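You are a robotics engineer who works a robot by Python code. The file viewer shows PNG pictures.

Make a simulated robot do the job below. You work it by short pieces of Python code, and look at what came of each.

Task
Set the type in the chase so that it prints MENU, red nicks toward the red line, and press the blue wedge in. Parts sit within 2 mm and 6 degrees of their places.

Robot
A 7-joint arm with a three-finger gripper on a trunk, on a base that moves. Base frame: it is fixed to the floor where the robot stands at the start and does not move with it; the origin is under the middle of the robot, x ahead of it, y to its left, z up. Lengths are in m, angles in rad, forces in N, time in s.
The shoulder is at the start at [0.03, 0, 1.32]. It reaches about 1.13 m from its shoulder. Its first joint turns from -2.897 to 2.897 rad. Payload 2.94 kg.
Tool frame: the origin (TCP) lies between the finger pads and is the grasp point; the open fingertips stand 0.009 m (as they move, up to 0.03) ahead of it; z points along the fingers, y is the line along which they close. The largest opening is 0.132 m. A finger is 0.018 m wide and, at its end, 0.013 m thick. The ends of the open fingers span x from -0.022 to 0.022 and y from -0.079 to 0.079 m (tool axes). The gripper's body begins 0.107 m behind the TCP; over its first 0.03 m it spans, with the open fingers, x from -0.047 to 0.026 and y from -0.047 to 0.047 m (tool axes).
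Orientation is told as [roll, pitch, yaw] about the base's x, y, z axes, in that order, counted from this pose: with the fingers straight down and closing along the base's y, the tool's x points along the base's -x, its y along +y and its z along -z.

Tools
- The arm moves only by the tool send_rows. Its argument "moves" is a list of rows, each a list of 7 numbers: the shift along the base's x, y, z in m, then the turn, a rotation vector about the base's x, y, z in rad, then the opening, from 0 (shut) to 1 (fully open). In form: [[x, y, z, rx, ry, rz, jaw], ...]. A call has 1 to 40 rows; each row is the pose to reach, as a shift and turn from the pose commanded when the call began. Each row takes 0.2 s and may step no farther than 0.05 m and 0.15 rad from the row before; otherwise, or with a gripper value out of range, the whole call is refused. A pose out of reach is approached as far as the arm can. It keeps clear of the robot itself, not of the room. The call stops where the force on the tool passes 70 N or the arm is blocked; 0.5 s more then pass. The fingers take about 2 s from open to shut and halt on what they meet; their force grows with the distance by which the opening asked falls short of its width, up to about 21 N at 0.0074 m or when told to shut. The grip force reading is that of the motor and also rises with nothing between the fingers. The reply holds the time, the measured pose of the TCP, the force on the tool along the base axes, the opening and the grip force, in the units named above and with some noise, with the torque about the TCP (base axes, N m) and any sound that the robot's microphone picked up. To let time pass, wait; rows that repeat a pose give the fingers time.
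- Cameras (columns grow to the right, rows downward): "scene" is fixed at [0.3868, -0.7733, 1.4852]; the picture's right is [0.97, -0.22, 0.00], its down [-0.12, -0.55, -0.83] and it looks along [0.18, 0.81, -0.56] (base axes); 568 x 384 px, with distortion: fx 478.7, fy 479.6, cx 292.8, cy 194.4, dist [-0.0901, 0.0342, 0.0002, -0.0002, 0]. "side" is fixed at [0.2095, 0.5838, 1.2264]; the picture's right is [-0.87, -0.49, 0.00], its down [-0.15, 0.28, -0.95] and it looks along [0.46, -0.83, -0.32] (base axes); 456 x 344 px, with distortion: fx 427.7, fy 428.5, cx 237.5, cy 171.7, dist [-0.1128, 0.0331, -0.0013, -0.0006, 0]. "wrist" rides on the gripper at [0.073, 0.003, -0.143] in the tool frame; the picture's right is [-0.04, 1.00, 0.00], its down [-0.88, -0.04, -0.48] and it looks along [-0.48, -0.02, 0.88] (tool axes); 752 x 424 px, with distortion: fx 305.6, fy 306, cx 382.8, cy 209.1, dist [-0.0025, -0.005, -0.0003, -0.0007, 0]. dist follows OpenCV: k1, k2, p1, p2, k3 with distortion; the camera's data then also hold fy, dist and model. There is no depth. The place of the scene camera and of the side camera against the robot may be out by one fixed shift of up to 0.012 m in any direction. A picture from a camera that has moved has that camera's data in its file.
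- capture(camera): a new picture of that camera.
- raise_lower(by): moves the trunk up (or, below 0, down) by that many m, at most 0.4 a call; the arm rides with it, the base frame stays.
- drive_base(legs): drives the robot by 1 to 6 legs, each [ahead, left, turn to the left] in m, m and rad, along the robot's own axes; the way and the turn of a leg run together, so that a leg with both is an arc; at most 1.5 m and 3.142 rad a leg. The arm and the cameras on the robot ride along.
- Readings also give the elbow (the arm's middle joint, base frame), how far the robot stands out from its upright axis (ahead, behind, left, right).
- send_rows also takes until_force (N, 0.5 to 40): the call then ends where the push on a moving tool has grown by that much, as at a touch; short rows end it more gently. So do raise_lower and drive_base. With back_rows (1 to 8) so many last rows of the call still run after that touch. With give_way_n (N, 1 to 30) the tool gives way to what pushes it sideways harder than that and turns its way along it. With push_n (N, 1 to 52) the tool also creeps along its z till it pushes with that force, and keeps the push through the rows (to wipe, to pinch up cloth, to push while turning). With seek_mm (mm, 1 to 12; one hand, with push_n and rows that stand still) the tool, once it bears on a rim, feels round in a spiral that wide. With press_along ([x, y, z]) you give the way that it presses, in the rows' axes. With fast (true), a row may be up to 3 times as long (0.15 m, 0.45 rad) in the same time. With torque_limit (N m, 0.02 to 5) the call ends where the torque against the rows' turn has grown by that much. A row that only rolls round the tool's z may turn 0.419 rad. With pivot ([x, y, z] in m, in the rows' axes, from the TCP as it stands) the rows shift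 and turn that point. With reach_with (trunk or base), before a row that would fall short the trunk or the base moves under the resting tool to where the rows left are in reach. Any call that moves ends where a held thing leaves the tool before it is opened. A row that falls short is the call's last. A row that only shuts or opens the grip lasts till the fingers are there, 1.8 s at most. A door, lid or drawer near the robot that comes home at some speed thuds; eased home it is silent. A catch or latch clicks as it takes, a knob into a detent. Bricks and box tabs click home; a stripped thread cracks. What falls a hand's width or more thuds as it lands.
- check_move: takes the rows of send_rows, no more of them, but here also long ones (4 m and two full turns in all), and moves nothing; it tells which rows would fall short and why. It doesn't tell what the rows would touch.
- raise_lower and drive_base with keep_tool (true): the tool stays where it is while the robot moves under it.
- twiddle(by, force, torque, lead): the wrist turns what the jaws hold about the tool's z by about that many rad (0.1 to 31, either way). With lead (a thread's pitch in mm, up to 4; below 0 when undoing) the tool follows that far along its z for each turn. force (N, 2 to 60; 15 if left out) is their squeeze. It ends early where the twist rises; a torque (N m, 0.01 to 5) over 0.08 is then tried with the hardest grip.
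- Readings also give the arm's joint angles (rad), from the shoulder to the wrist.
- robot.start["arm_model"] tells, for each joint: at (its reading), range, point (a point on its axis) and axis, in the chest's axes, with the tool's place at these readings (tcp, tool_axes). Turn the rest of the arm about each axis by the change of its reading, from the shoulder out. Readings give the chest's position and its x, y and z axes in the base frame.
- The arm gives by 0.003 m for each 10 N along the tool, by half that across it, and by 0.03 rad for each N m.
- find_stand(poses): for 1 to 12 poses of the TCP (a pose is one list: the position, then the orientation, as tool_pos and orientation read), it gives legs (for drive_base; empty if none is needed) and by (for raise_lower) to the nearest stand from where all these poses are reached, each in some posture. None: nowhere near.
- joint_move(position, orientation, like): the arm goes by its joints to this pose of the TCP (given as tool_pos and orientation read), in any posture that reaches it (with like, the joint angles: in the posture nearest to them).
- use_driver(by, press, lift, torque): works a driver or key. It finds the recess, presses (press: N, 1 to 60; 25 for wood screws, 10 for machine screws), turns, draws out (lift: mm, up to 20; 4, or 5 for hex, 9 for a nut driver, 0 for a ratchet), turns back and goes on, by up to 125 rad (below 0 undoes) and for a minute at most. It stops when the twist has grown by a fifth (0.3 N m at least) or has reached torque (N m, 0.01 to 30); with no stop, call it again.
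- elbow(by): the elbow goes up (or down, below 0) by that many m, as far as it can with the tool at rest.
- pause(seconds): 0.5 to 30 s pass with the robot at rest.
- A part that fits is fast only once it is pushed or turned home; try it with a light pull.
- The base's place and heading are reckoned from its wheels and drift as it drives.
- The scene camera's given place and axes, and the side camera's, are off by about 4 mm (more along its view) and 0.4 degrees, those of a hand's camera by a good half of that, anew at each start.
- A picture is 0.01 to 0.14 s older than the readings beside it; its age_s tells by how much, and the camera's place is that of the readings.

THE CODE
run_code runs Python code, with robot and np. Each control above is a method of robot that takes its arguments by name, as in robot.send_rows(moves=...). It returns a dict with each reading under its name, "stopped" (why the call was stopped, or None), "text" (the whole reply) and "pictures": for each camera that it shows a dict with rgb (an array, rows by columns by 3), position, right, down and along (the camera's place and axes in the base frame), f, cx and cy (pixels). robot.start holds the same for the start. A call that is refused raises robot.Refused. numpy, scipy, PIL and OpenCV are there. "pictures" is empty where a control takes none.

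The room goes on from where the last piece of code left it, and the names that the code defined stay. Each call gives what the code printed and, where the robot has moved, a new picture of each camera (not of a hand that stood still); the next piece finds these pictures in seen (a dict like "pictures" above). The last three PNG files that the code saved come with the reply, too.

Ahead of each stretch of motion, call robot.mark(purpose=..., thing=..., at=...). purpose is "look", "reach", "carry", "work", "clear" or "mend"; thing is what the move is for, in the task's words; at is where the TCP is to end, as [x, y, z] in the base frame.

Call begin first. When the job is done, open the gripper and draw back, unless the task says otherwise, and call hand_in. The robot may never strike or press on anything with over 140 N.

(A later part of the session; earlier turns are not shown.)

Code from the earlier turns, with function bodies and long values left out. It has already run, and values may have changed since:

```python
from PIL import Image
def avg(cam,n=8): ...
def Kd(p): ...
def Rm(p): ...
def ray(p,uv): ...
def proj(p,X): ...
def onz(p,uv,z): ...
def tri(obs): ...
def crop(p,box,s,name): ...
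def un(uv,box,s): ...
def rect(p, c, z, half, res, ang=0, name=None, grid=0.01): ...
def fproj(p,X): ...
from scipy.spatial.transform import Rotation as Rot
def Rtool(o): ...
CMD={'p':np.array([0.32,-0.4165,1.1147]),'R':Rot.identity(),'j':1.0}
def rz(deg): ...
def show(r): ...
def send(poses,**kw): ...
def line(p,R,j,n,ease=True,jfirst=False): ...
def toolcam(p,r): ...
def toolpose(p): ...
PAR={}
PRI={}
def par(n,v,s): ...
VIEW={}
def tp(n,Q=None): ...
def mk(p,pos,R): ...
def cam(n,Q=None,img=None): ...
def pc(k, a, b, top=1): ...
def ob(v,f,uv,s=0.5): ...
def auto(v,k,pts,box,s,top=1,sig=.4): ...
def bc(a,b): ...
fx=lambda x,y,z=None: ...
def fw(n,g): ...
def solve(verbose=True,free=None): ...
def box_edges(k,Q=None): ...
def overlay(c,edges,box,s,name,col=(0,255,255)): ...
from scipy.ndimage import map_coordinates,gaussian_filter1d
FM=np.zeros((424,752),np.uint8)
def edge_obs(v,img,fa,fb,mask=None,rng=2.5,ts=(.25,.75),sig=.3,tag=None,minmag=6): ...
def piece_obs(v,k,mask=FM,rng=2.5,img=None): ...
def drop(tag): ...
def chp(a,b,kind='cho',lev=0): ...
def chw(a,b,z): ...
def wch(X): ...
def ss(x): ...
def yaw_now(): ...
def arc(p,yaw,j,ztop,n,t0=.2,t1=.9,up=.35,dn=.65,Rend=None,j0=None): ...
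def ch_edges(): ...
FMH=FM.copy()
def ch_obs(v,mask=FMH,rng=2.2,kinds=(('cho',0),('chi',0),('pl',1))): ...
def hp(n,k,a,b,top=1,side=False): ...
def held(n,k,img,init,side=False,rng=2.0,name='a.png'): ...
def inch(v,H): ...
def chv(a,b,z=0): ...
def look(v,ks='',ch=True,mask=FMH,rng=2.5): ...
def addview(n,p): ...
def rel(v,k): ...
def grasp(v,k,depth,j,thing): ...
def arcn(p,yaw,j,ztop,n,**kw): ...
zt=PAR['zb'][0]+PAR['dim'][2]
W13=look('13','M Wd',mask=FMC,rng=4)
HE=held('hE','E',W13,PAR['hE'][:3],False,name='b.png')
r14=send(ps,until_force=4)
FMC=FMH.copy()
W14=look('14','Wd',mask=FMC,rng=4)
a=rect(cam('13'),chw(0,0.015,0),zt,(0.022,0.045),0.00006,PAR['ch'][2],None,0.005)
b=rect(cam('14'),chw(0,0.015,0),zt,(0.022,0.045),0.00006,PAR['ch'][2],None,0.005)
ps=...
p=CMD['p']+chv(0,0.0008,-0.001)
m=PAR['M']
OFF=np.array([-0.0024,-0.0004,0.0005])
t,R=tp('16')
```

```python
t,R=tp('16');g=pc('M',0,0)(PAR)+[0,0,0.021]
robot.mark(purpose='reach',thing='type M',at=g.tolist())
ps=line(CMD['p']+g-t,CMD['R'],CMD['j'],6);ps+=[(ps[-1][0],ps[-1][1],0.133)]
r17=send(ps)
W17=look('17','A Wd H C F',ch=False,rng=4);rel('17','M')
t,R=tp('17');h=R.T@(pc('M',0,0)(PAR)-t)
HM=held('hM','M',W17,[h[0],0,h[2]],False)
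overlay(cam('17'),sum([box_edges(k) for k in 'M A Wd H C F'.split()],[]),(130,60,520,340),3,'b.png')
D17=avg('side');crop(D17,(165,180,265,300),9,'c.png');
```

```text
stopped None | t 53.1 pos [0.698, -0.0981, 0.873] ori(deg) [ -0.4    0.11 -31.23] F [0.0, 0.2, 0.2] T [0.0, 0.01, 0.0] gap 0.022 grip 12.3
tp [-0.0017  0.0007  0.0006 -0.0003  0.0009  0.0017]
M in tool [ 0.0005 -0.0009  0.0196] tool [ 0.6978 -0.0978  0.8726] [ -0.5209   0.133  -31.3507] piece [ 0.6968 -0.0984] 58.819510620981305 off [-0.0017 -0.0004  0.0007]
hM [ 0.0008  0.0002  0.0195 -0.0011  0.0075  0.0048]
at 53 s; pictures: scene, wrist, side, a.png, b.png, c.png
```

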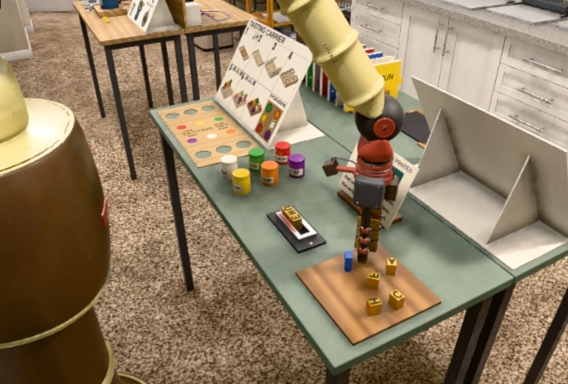

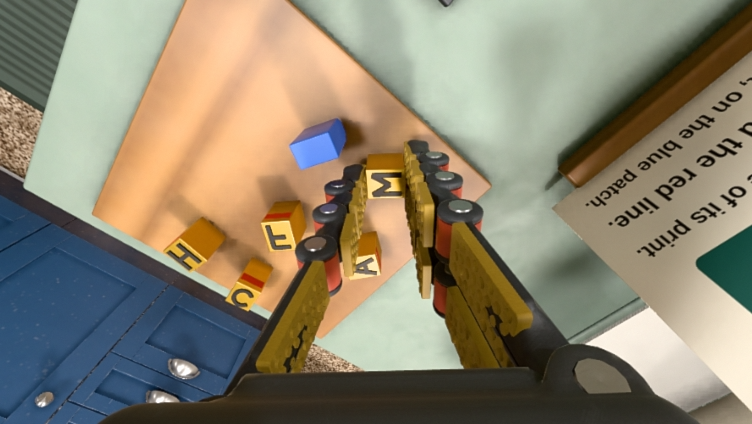

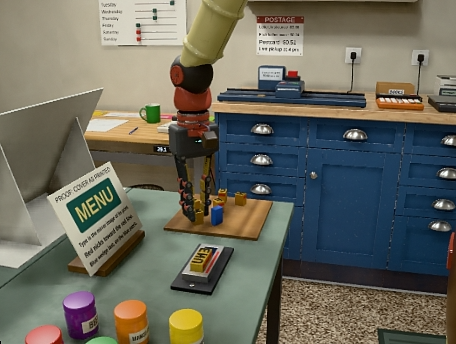

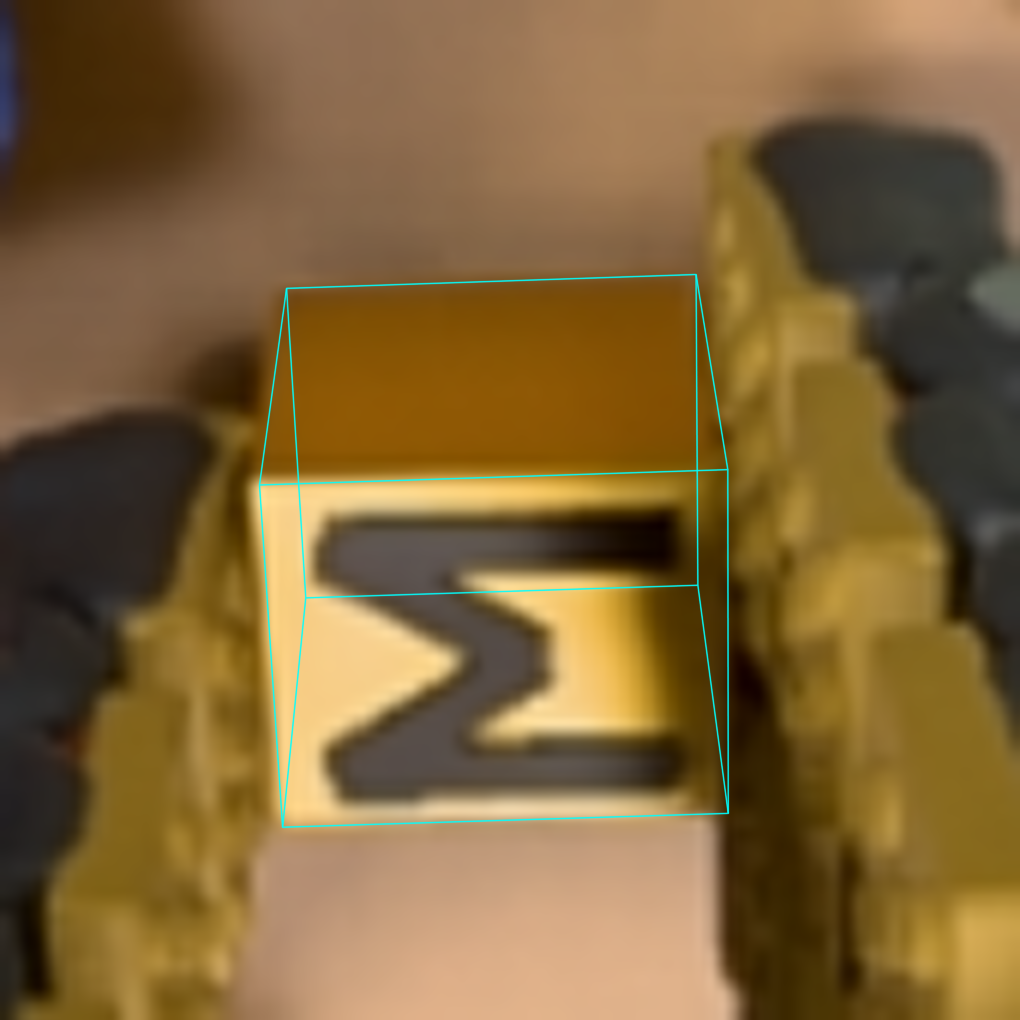

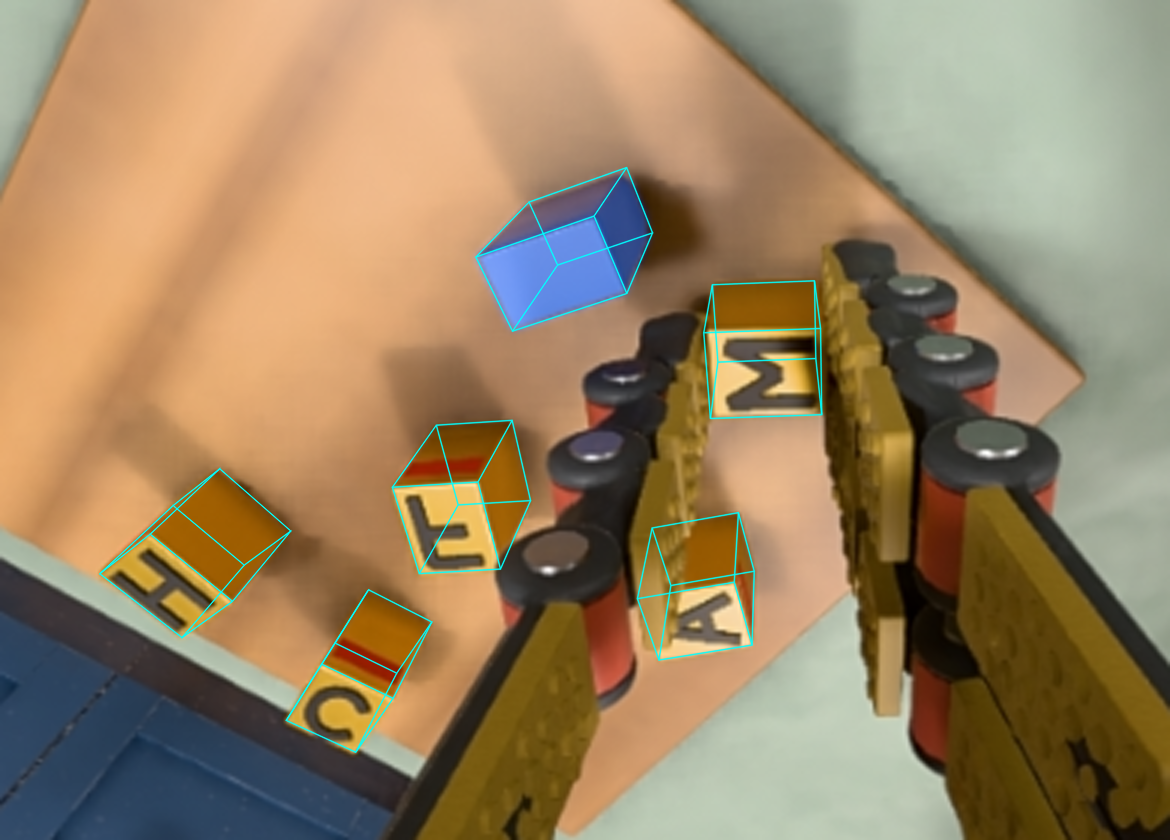

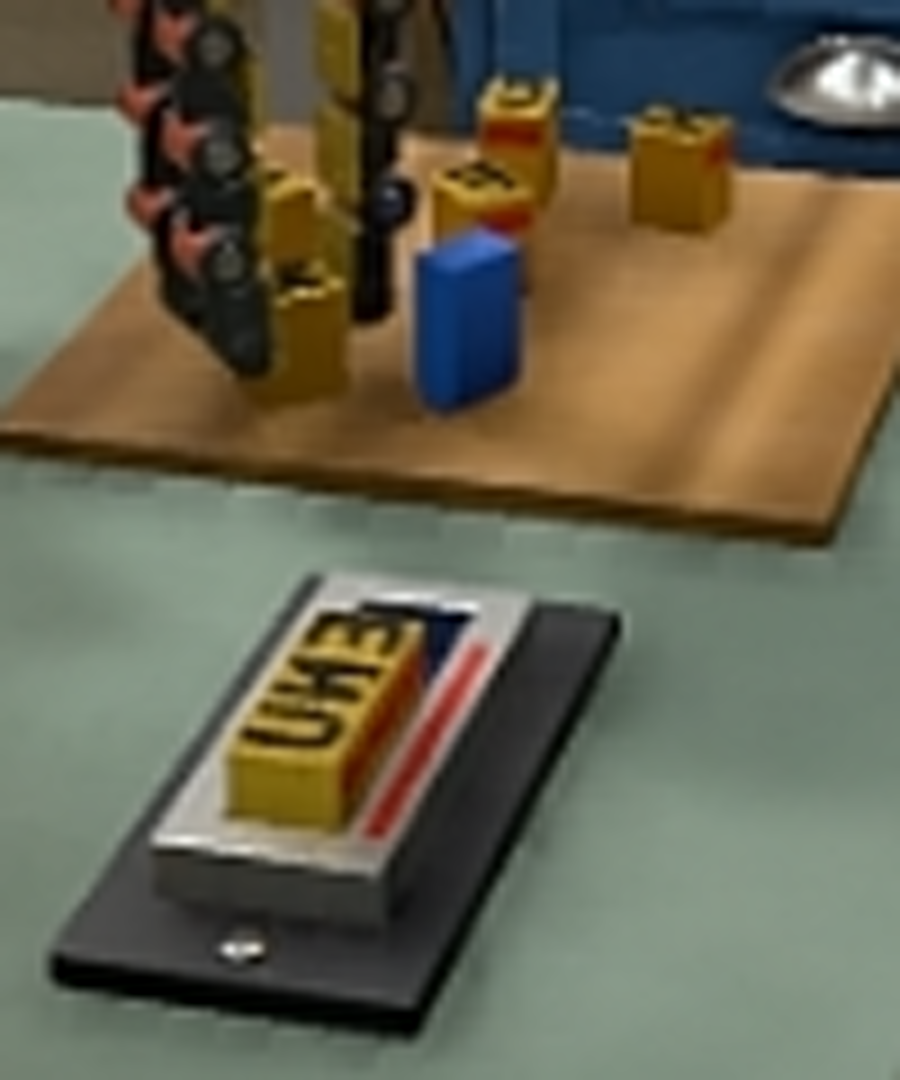

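```python
def trap(x,a=.25):
    x=float(np.clip(x,0,1));v=1/(1-a)
    return v*x*x/(2*a) if x<a else (1-v*(1-x)**2/(2*a) if x>1-a else v*(x-a/2))
def arc(p,yaw,j,ztop,n,t0=.2,t1=.9,up=.35,dn=.65,Rend=None,j0=None):
    p=np.array(p,float);p0=CMD['p'];R1=rz(yaw) if Rend is None else Rend;rv=(R1*CMD['R'].inv()).as_rotvec();out=[]
    j0=CMD['j'] if j0 is None else j0
    for i in range(1,n+1):
        t=i/n;s=trap((t-t0)/(t1-t0));q=p0+s*(p-p0)
        q[2]=p0[2]+(ztop-p0[2])*ss(t/up)+(p[2]-ztop)*ss((t-dn)/(1-dn))
        out.append((q,Rot.from_rotvec(s*rv)*CMD['R'],j if s>.3 else j0))
    return out
OFF=np.array([-0.0021,-0.0006,0.0012])
robot.mark(purpose='carry',thing='type M',at=chw(0,-0.019,0.8726).tolist())
ps=arcn(chw(0.0,-0.0216,0.892)-OFF,np.degrees(PAR['ch'][2])+90,0.133,0.918,22,t0=.15,t1=.94,up=.22,dn=.78);print(len(ps))
r18=send(ps);print(r18['joint angles'])
FMC=FMH.copy();FMC[145:275,357:412]=1
W18=look('18','',mask=FMC,rng=4)
HM=held('hM','M',W18,PAR['hM'][:3],False,name='b.png');inch('18',HM)
overlay(cam('18'),ch_edges()+sum([box_edges(k) for k in 'Uc Nc Ec'.split()],[]),(300,55,480,300),5,'a.png')
```

```text
28
stopped None | t 59.2 pos [0.5967, 0.0167, 0.8927] ori(deg) [  0.06   0.11 106.11] F [0.2, -0.6, -1.5] T [0.04, 0.02, 0.04] gap 0.022 grip 12.4
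[-0.003, 0.593, 0.693, 1.45, 0.028, 0.394, -1.873]
tp [ 0.0012 -0.0013  0.0002 -0.0002 -0.0002 -0.0003]
hM [ 0.0012  0.0004  0.0197  0.0004 -0.0038 -0.0039]
foot [  0.03 -23.25 845.36] [[-10.7, -32.1], [10.8, -32.0], [10.7, -14.4], [-10.7, -14.5]]
top [  0.04 -23.32 872.94] [[-10.7, -32.2], [10.8, -32.1], [10.8, -14.5], [-10.7, -14.5]]
tool [0.5953 0.0172 0.8927] [  0.0473   0.0759 105.9157] off [-0.0015 -0.001   0.0019]
at 59 s; pictures: scene, wrist, side, b.png, a.png
```

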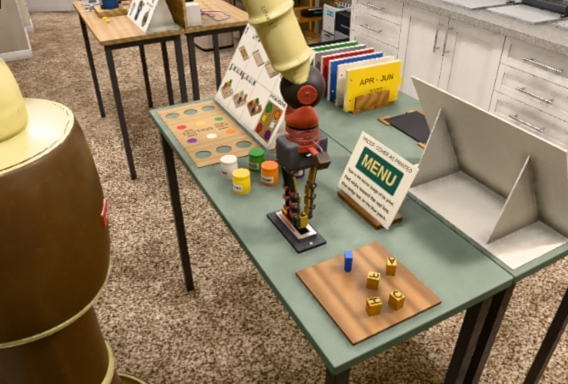

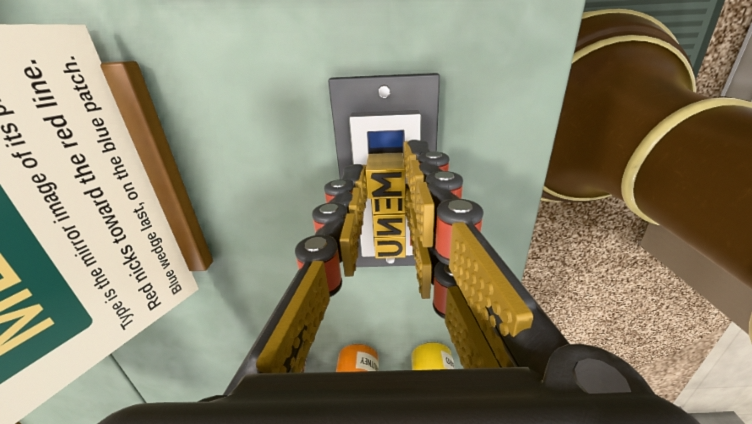

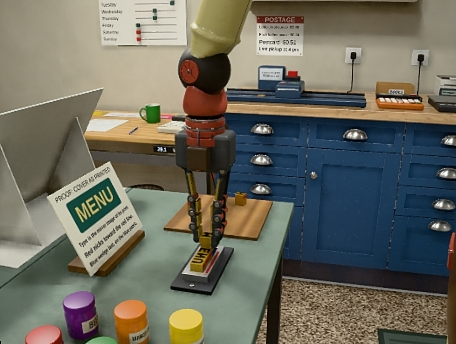

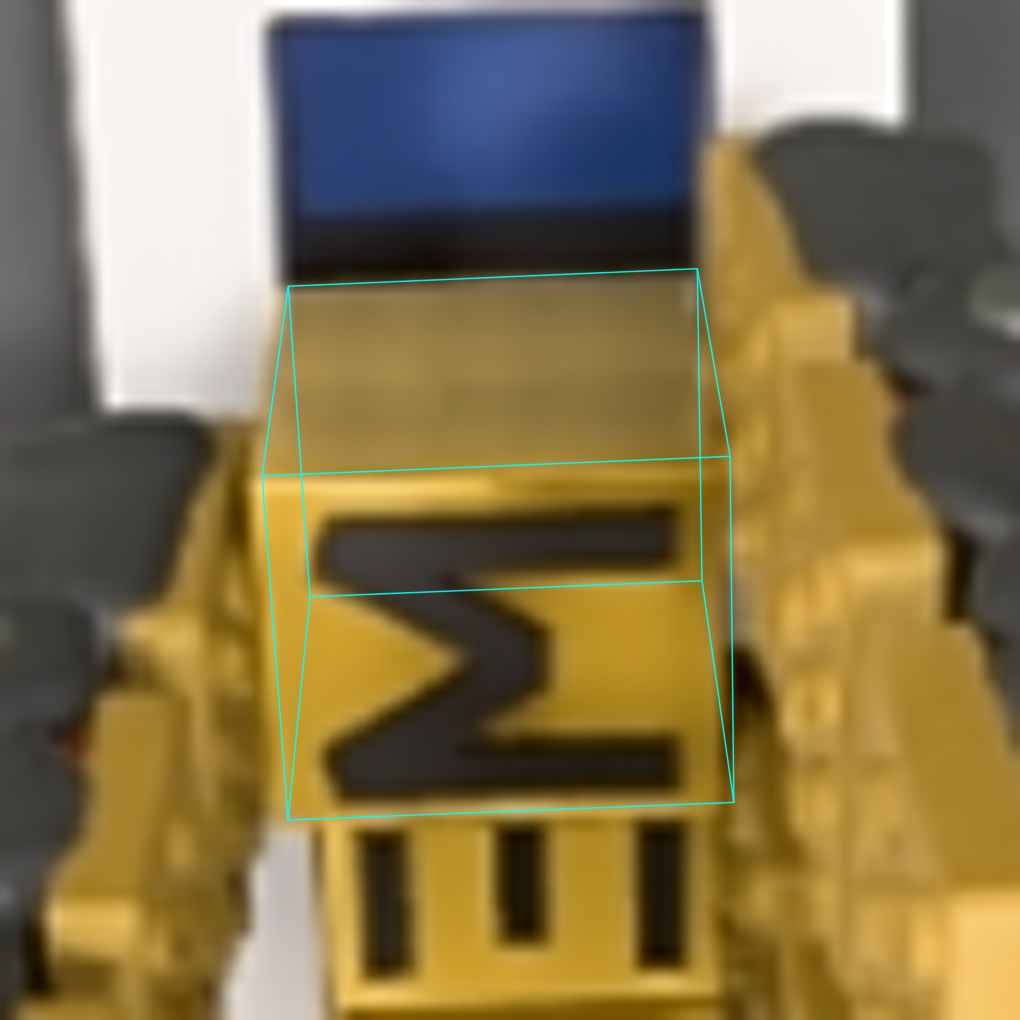

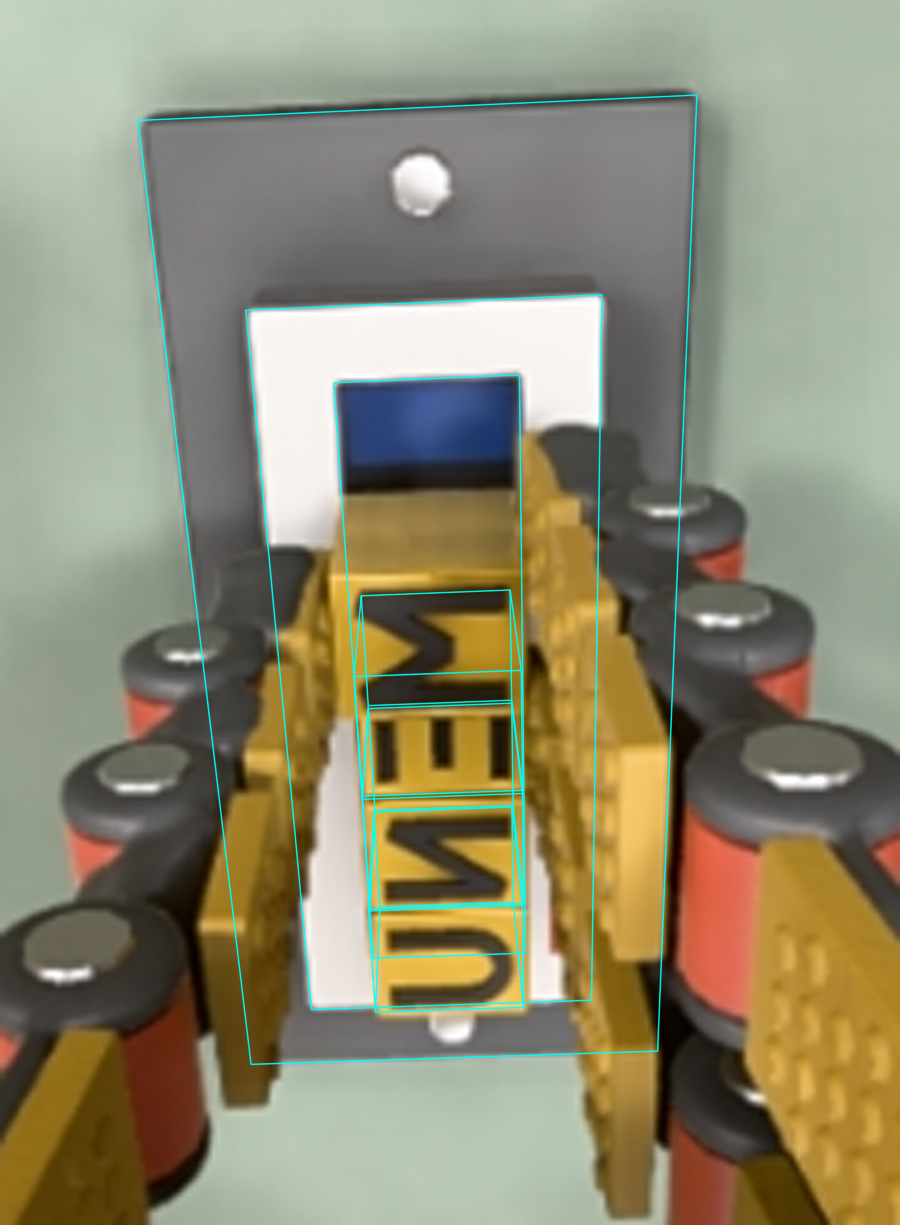

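```python
PAR['hM']=np.array([0.0008,0.00015,0.0196,0,0.003,0]);PRI['hM']=(PAR['hM'].copy(),PRI['hM'][1]);inch('18',HM)
robot.mark(purpose='carry',thing='type M',at=chw(0,-0.019,0.8726).tolist())
p=CMD['p'].copy()
ps=[(p+chv(-0.0003*min(1,2*s),0.0032*s,-dz),CMD['R'],0.133) for s,dz in((.15,0.0015),(.35,0.004),(.5,0.007),(.62,0.010),(.75,0.013),(.88,0.016),(.96,0.018),(1,0.0192),(1,0.0199))]
r19=send(ps,until_force=5)
W19=look('19','',mask=FMC,rng=4);inch('19',HM)
rect(cam('19'),chw(0,0.0,0),zt,(0.027,0.058),0.00008,PAR['ch'][2],'a.png',0.005);
```

```text
foot [  0.25 -23.06 845.49] [[-10.5, -31.8], [11.0, -31.9], [11.0, -14.3], [-10.5, -14.2]]
top [  0.28 -22.94 873.07] [[-10.5, -31.7], [11.0, -31.8], [11.0, -14.1], [-10.5, -14.1]]
tool [0.5953 0.0172 0.8927] [  0.0473   0.0759 105.9157] off [-0.0015 -0.001   0.0019]
stopped stopped in row 5: the force on the tool changed by as much as was asked; the commanded pose now lies on the row's line, as far along as the tool got | t 60.7 pos [0.5951, 0.0176, 0.884] ori(deg) [  0.11   0.11 106.11] F [-0.3, 0.4, -0.5] T [-0.01, 0.0, 0.03] gap 0.022 grip 12.7
tp [-0.0008 -0.0012  0.0001 -0.0002  0.0003 -0.0005]
foot [ -0.23 -20.84 837.09] [[-11.0, -29.6], [10.5, -29.7], [10.5, -12.1], [-10.9, -12.0]]
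top [ -0.18 -20.68 864.67] [[-10.9, -29.5], [10.5, -29.5], [10.6, -11.9], [-10.9, -11.8]]
tool [0.5943 0.0192 0.8843] [  0.0992   0.1449 105.8145] off [-0.0014 -0.0019  0.0134]
at 61 s; pictures: scene, wrist, side, a.png
```

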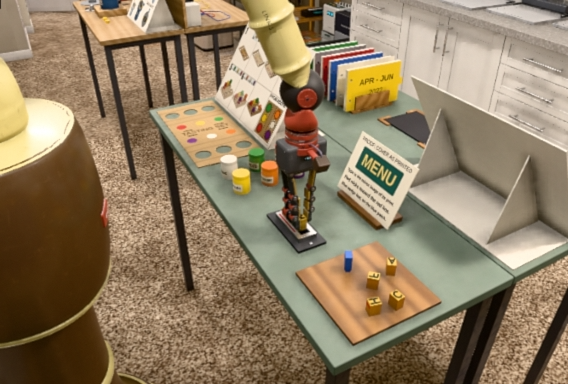

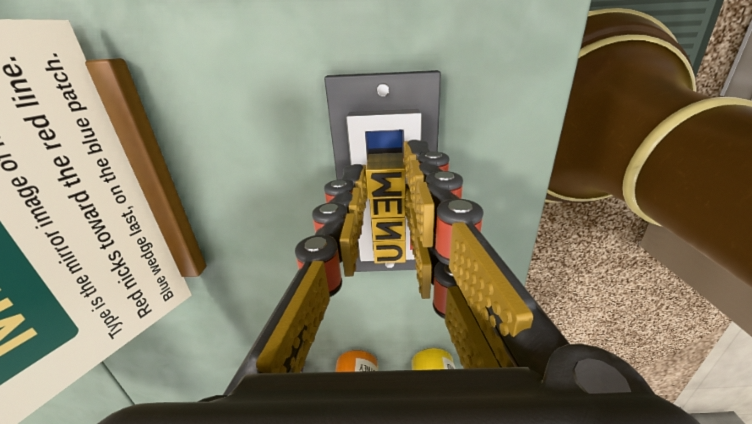

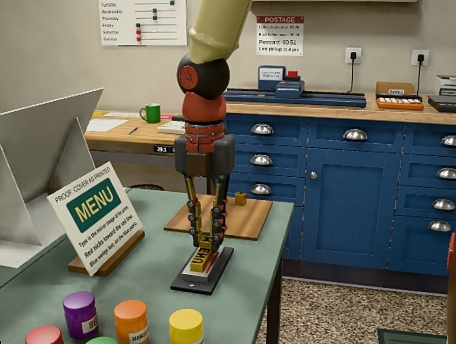

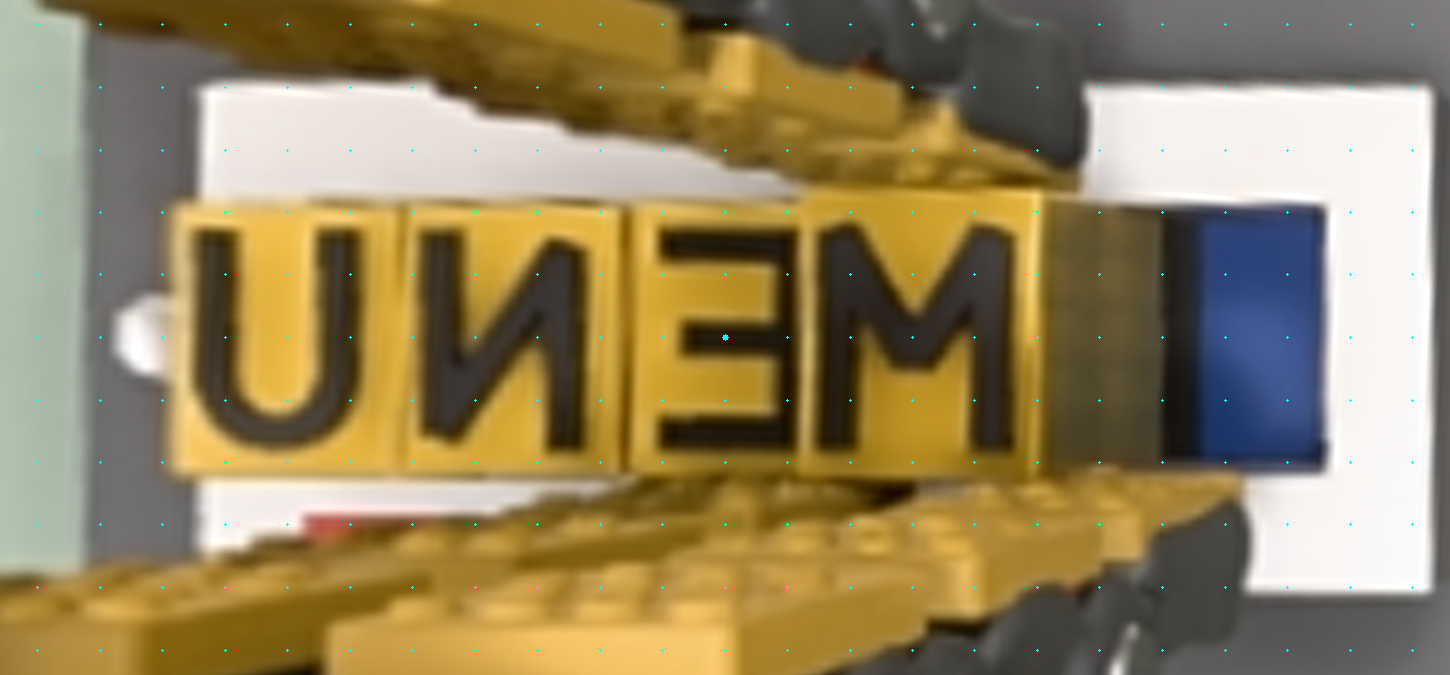

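```python
im=rect(cam('19'),chw(0,-0.03,0),0.8375,(0.018,0.02),0.00003,PAR['ch'][2],'a.png',0.005)
Image.fromarray(np.hstack([crop(W18,(350,120,420,215),10,None),crop(W19,(350,120,420,215),10,None)])).save('b.png')
def prof(v,b,z):
    a=np.arange(-14,14.01,.5)/1000
    uv=fproj(cam(v),np.array([chw(x,b,z) for x in a]));I=VIEW[v][0]['rgb'].astype(float)
    return np.stack([map_coordinates(I[...,c],[uv[:,1],uv[:,0]],order=1) for c in(0,2)]).astype(int)
for b in(-0.04,-0.034,-0.032,-0.0285,-0.027):
    q=prof('19',b,0.8375);print(b,q[0,:12],q[0,-12:]);print('   ',q[1,:12],q[1,-12:])
```

```text
-0.04 [239 240 240 224 179 100  73  47  36  37  38  41] [ 45  46  47  49  55  67 110 182 248 249 248 248]
    [232 232 233 221 182 115 103  91  93 101 107 112] [120 119 116 112 107 104 131 188 245 243 238 238]
-0.034 [157 160 166 171 162 116  77  48  32  29  29  28] [ 46  47  48  48  47  54  99 201 246 247 245 245]
    [63 55 57 70 84 76 74 73 77 86 91 91] [109 108 104  96  84  79 111 203 241 239 236 236]
-0.032 [164 164 168 167 150 107  74  45  24  21  22  22] [ 37  37  38  41  49  61 111 187 248 248 246 246]
    [55 53 59 69 74 62 54 38 23 21 23 22] [ 40  40  40  43  51  63 111 184 242 240 237 237]
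-0.0285 [171 171 167 158 145 108  85  75  72  71  70  69] [ 88  88  89  90  84  85 118 197 235 241 241 242]
    [55 54 53 54 59 47 42 41 42 41 42 43] [ 48  47  47  47  44  51  92 179 223 232 233 234]
-0.027 [172 168 165 158 143 111  89  78  76  75  75  75] [ 97  99 100 101  97  93 106 185 218 229 230 231]
    [50 50 52 54 54 41 35 35 38 40 41 42] [ 48  48  48  49  48  53  76 166 207 221 223 225]
at 61 s; pictures: a.png, b.png
```

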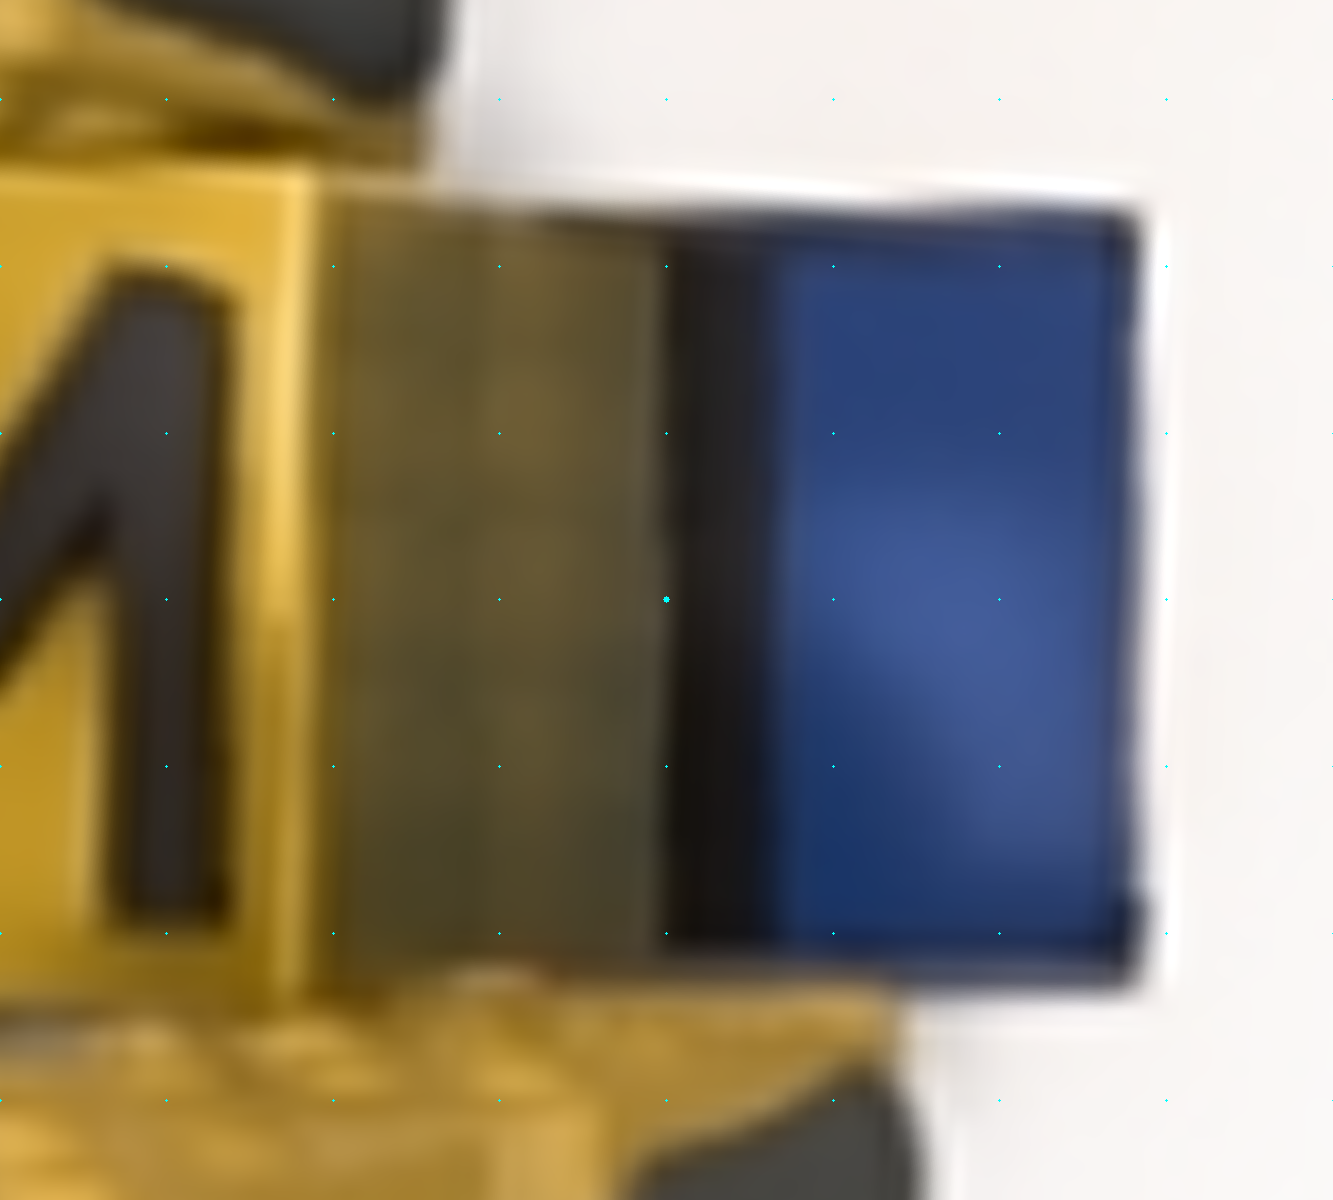

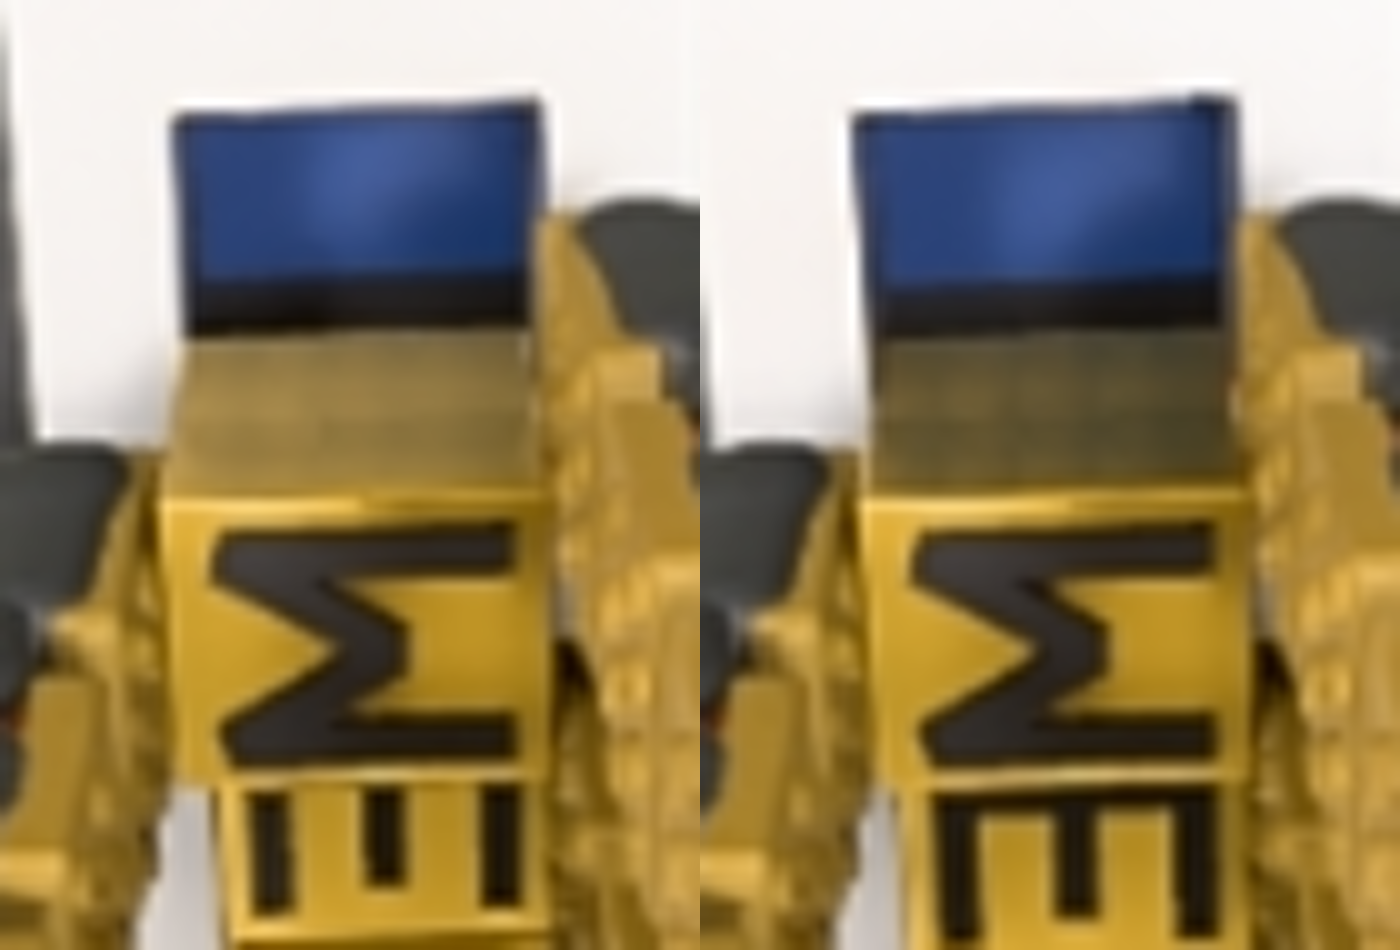

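```python
CMD['p']=tp('19')[0]-np.array([-0.0015,-0.001,0.0019])
robot.mark(purpose='carry',thing='type M',at=chw(0,-0.019,0.8726).tolist())
p=CMD['p'].copy()
ps=[(p+chv(0,0.0017*s,-dz),CMD['R'],0.133) for s,dz in((.1,0.0012),(.3,0.0035),(.55,0.0065),(.8,0.0095),(.95,0.0113),(1,0.0123))]
r20=send(ps,until_force=6)
W20=look('20','',mask=FMC,rng=4);inch('20',HM)
rect(cam('20'),chw(0,0.0,0),zt,(0.027,0.058),0.00008,PAR['ch'][2],'a.png',0.005);
```

```text
stopped None | t 62.1 pos [0.5929, 0.0203, 0.8724] ori(deg) [  0.11   0.23 106.  ] F [1.4, -1.1, 0.2] T [-0.01, -0.05, 0.0] gap 0.022 grip 12.1
tp [ 0.0008 -0.0003  0.0002 -0.0003 -0.0001 -0.0004]
foot [ -0.72 -20.05 826.64] [[-11.5, -28.8], [10.0, -28.9], [10.0, -11.3], [-11.4, -11.2]]
top [ -0.67 -19.9  854.22] [[-11.4, -28.7], [10.0, -28.7], [10.1, -11.1], [-11.4, -11.1]]
tool [0.5936 0.0199 0.8738] [  0.0978   0.125  105.7958] off [-0.0017 -0.002   0.0038]
at 62 s; pictures: scene, wrist, side, a.png
```

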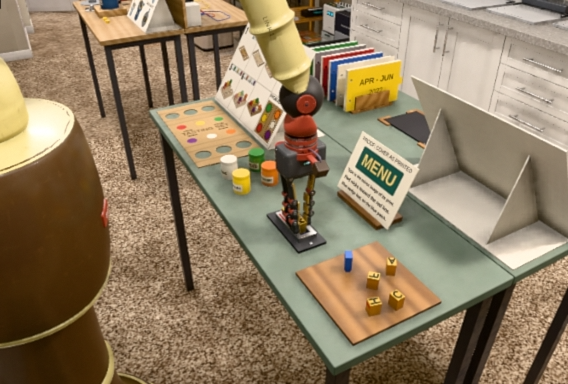

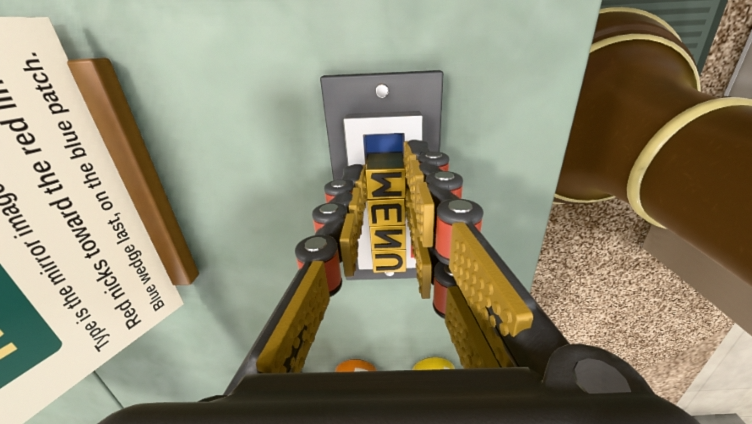

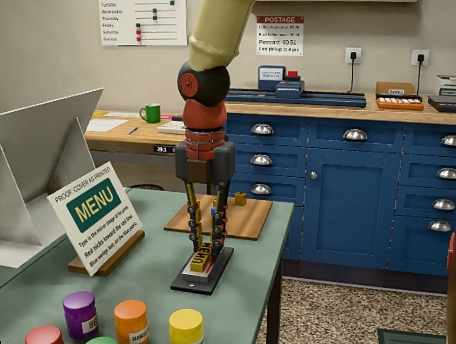

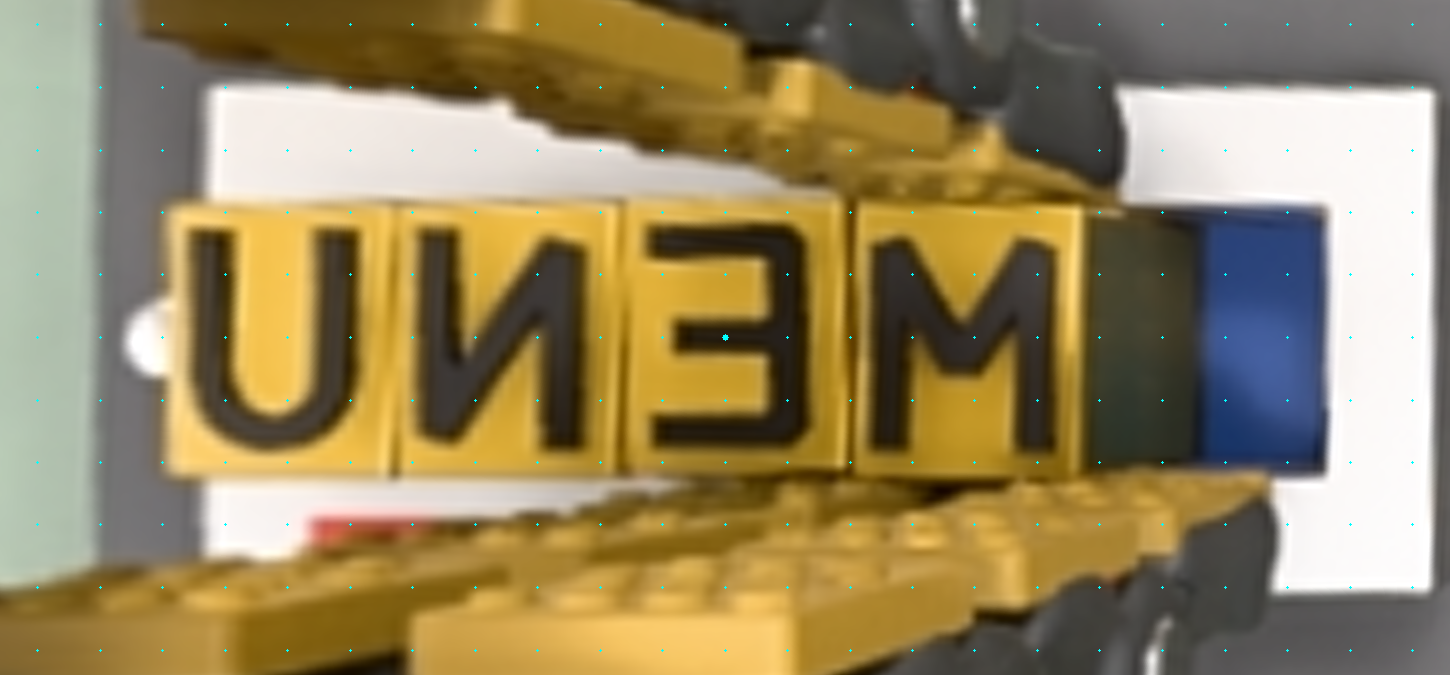

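```python
robot.mark(purpose='carry',thing='type M',at=chw(0,-0.0185,0.8726).tolist())
p=CMD['p']+chv(0.0002,0.0007,-0.0011)
send([(p,CMD['R'],0.133),(p,CMD['R'],0.235)])
PAR['Ec'][:2]=chw(0.0003,-0.001,0)[:2];par('Mc',[*chw(-0.0004,-0.0192,0)[:2],PAR['ch'][2]+np.pi],[.003,.003,.05])
w=PAR['Wd'];OFF=np.array([-0.0018,-0.0015,0.003])
robot.mark(purpose='reach',thing='blue wedge',at=[w[0],w[1],0.885])
ps=arcn(np.array([w[0],w[1],0.903])-OFF,np.degrees(w[2])-90,0.235,0.914,20,t0=.12,t1=1.0,up=.22,dn=.75);print(len(ps))
r21=send(ps)
W21=look('21','Wd H C F A',ch=True,mask=FM,rng=4)
overlay(cam('21'),ch_edges()+sum([box_edges(k) for k in 'A Wd H C F Uc Nc Ec Mc'.split()],[]),(200,0,752,330),3,'a.png')
rel('21','Wd')
```

```text
stopped None | t 63.2 pos [0.5944, 0.0198, 0.8722] ori(deg) [ -0.11  -0.17 106.  ] F [-0.1, -0.3, 0.6] T [0.0, 0.01, -0.02] gap 0.0307 grip 0.0
22
stopped None | t 68.0 pos [0.6593, -0.1167, 0.9027] ori(deg) [ -0.11  -0.23 -15.01] F [0.4, 0.4, -0.1] T [0.01, -0.02, 0.08] gap 0.0307 grip 0.0
tp [ 0.001   0.0011  0.0012 -0.0016 -0.0014  0.0005]
Wd in tool [0.0001 0.0003 0.0401] tool [ 0.6583 -0.1157  0.9033] [ -0.1009  -0.2827 -15.1493] piece [ 0.6585 -0.1155] 74.98062254414991 off [-0.002  -0.0017  0.0033]
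at 68 s; pictures: scene, wrist, side, a.png
```

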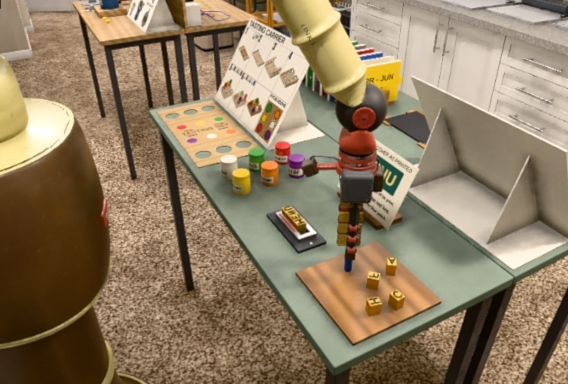

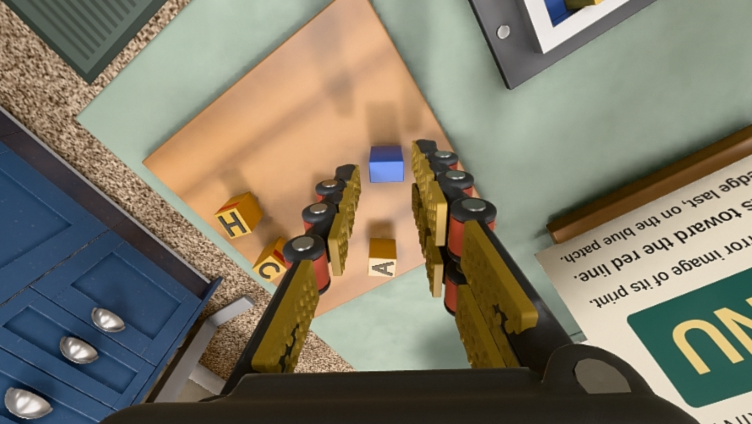

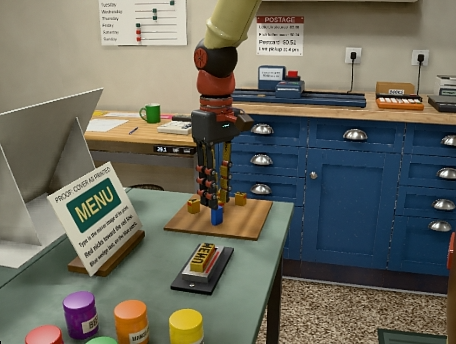

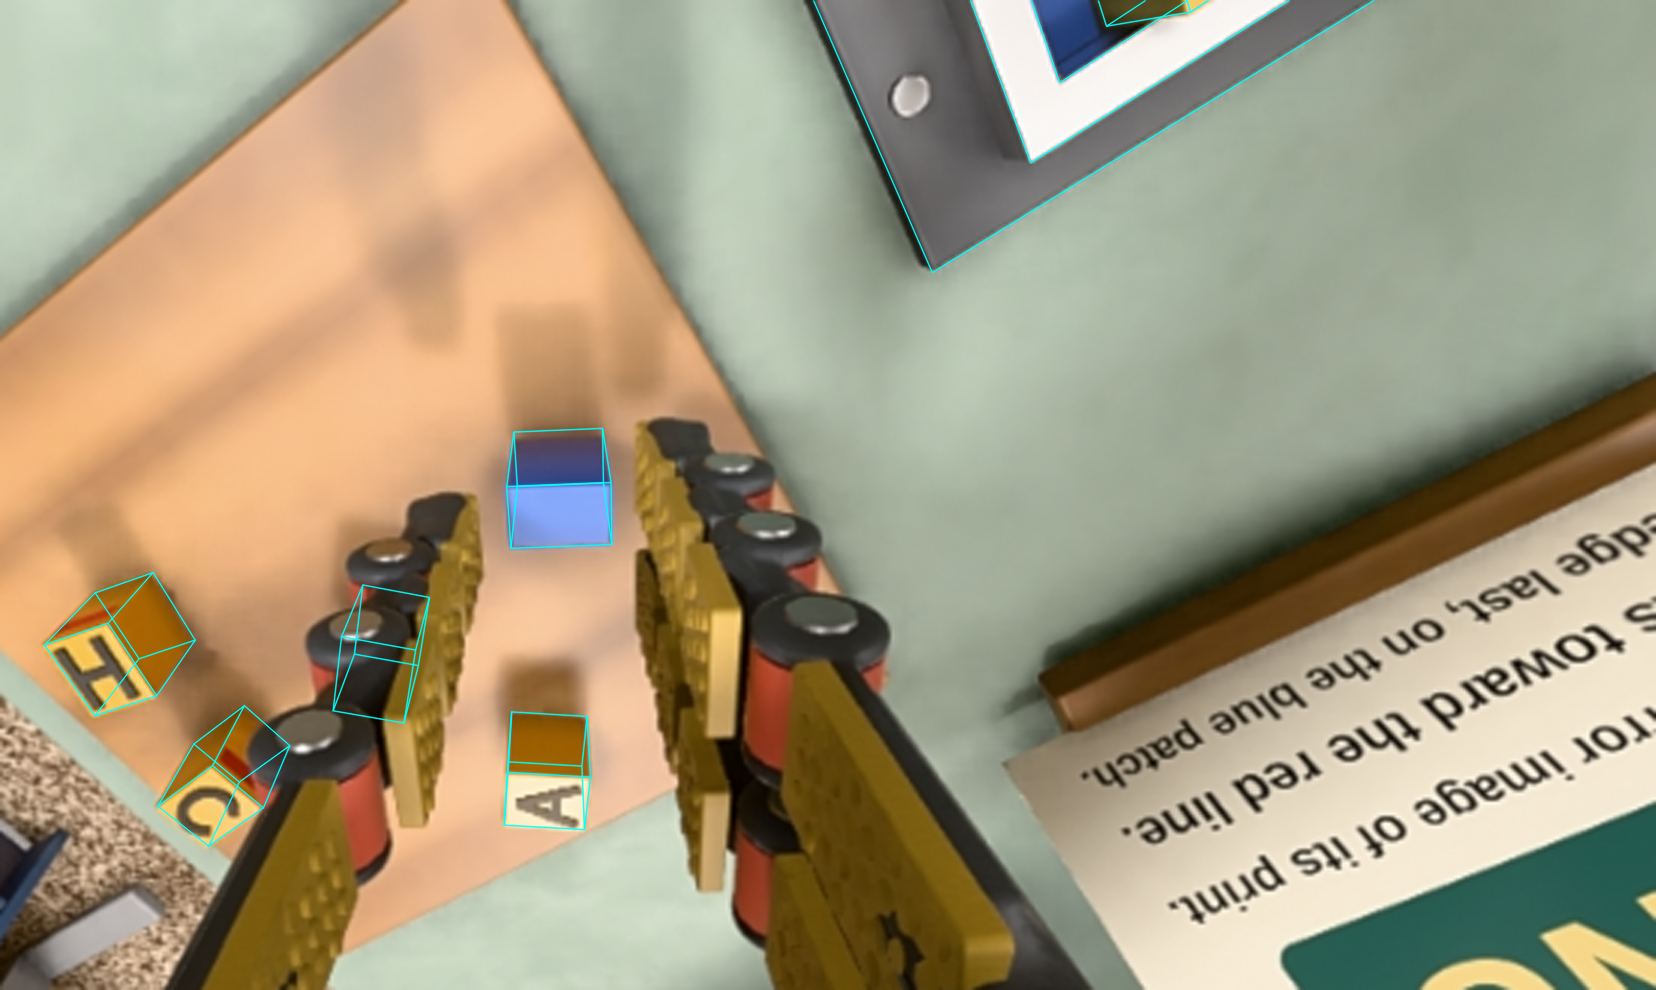

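```python
t,R=tp('21');g=pc('Wd',0,0)(PAR)+[0,0,0.0224]
robot.mark(purpose='reach',thing='blue wedge',at=g.tolist())
ps=line(CMD['p']+g-t,CMD['R'],CMD['j'],5);ps+=[(ps[-1][0],ps[-1][1],0.10)]
r22=send(ps)
W22=look('22','A H C F',ch=True,rng=4);rel('22','Wd')
t,R=tp('22');h=R.T@(pc('Wd',0,0)(PAR)-t)
HW=held('hW','Wd',W22,[h[0],0,h[2]],False)
overlay(cam('22'),ch_edges()+sum([box_edges(k) for k in 'A Wd H C F'.split()],[]),(170,0,700,340),3,'b.png')
```

```text
stopped None | t 70.1 pos [0.6588, -0.1165, 0.8847] ori(deg) [ -0.17   0.   -15.13] F [0.1, 0.1, -0.6] T [0.0, -0.03, 0.01] gap 0.0216 grip 17.3
tp [-0.0007  0.0014 -0.0001 -0.0004  0.0006  0.0014]
Wd in tool [-0.0009  0.0001  0.0225] tool [ 0.6576 -0.1153  0.8857] [ -0.1764  -0.1564 -15.1774] piece [ 0.6585 -0.1155] 74.98062254414991 off [-0.0029 -0.0015  0.0034]
hW [-0.0012 -0.0001  0.0225  0.0006 -0.003  -0.0017]
at 70 s; pictures: scene, wrist, side, a.png, b.png
```

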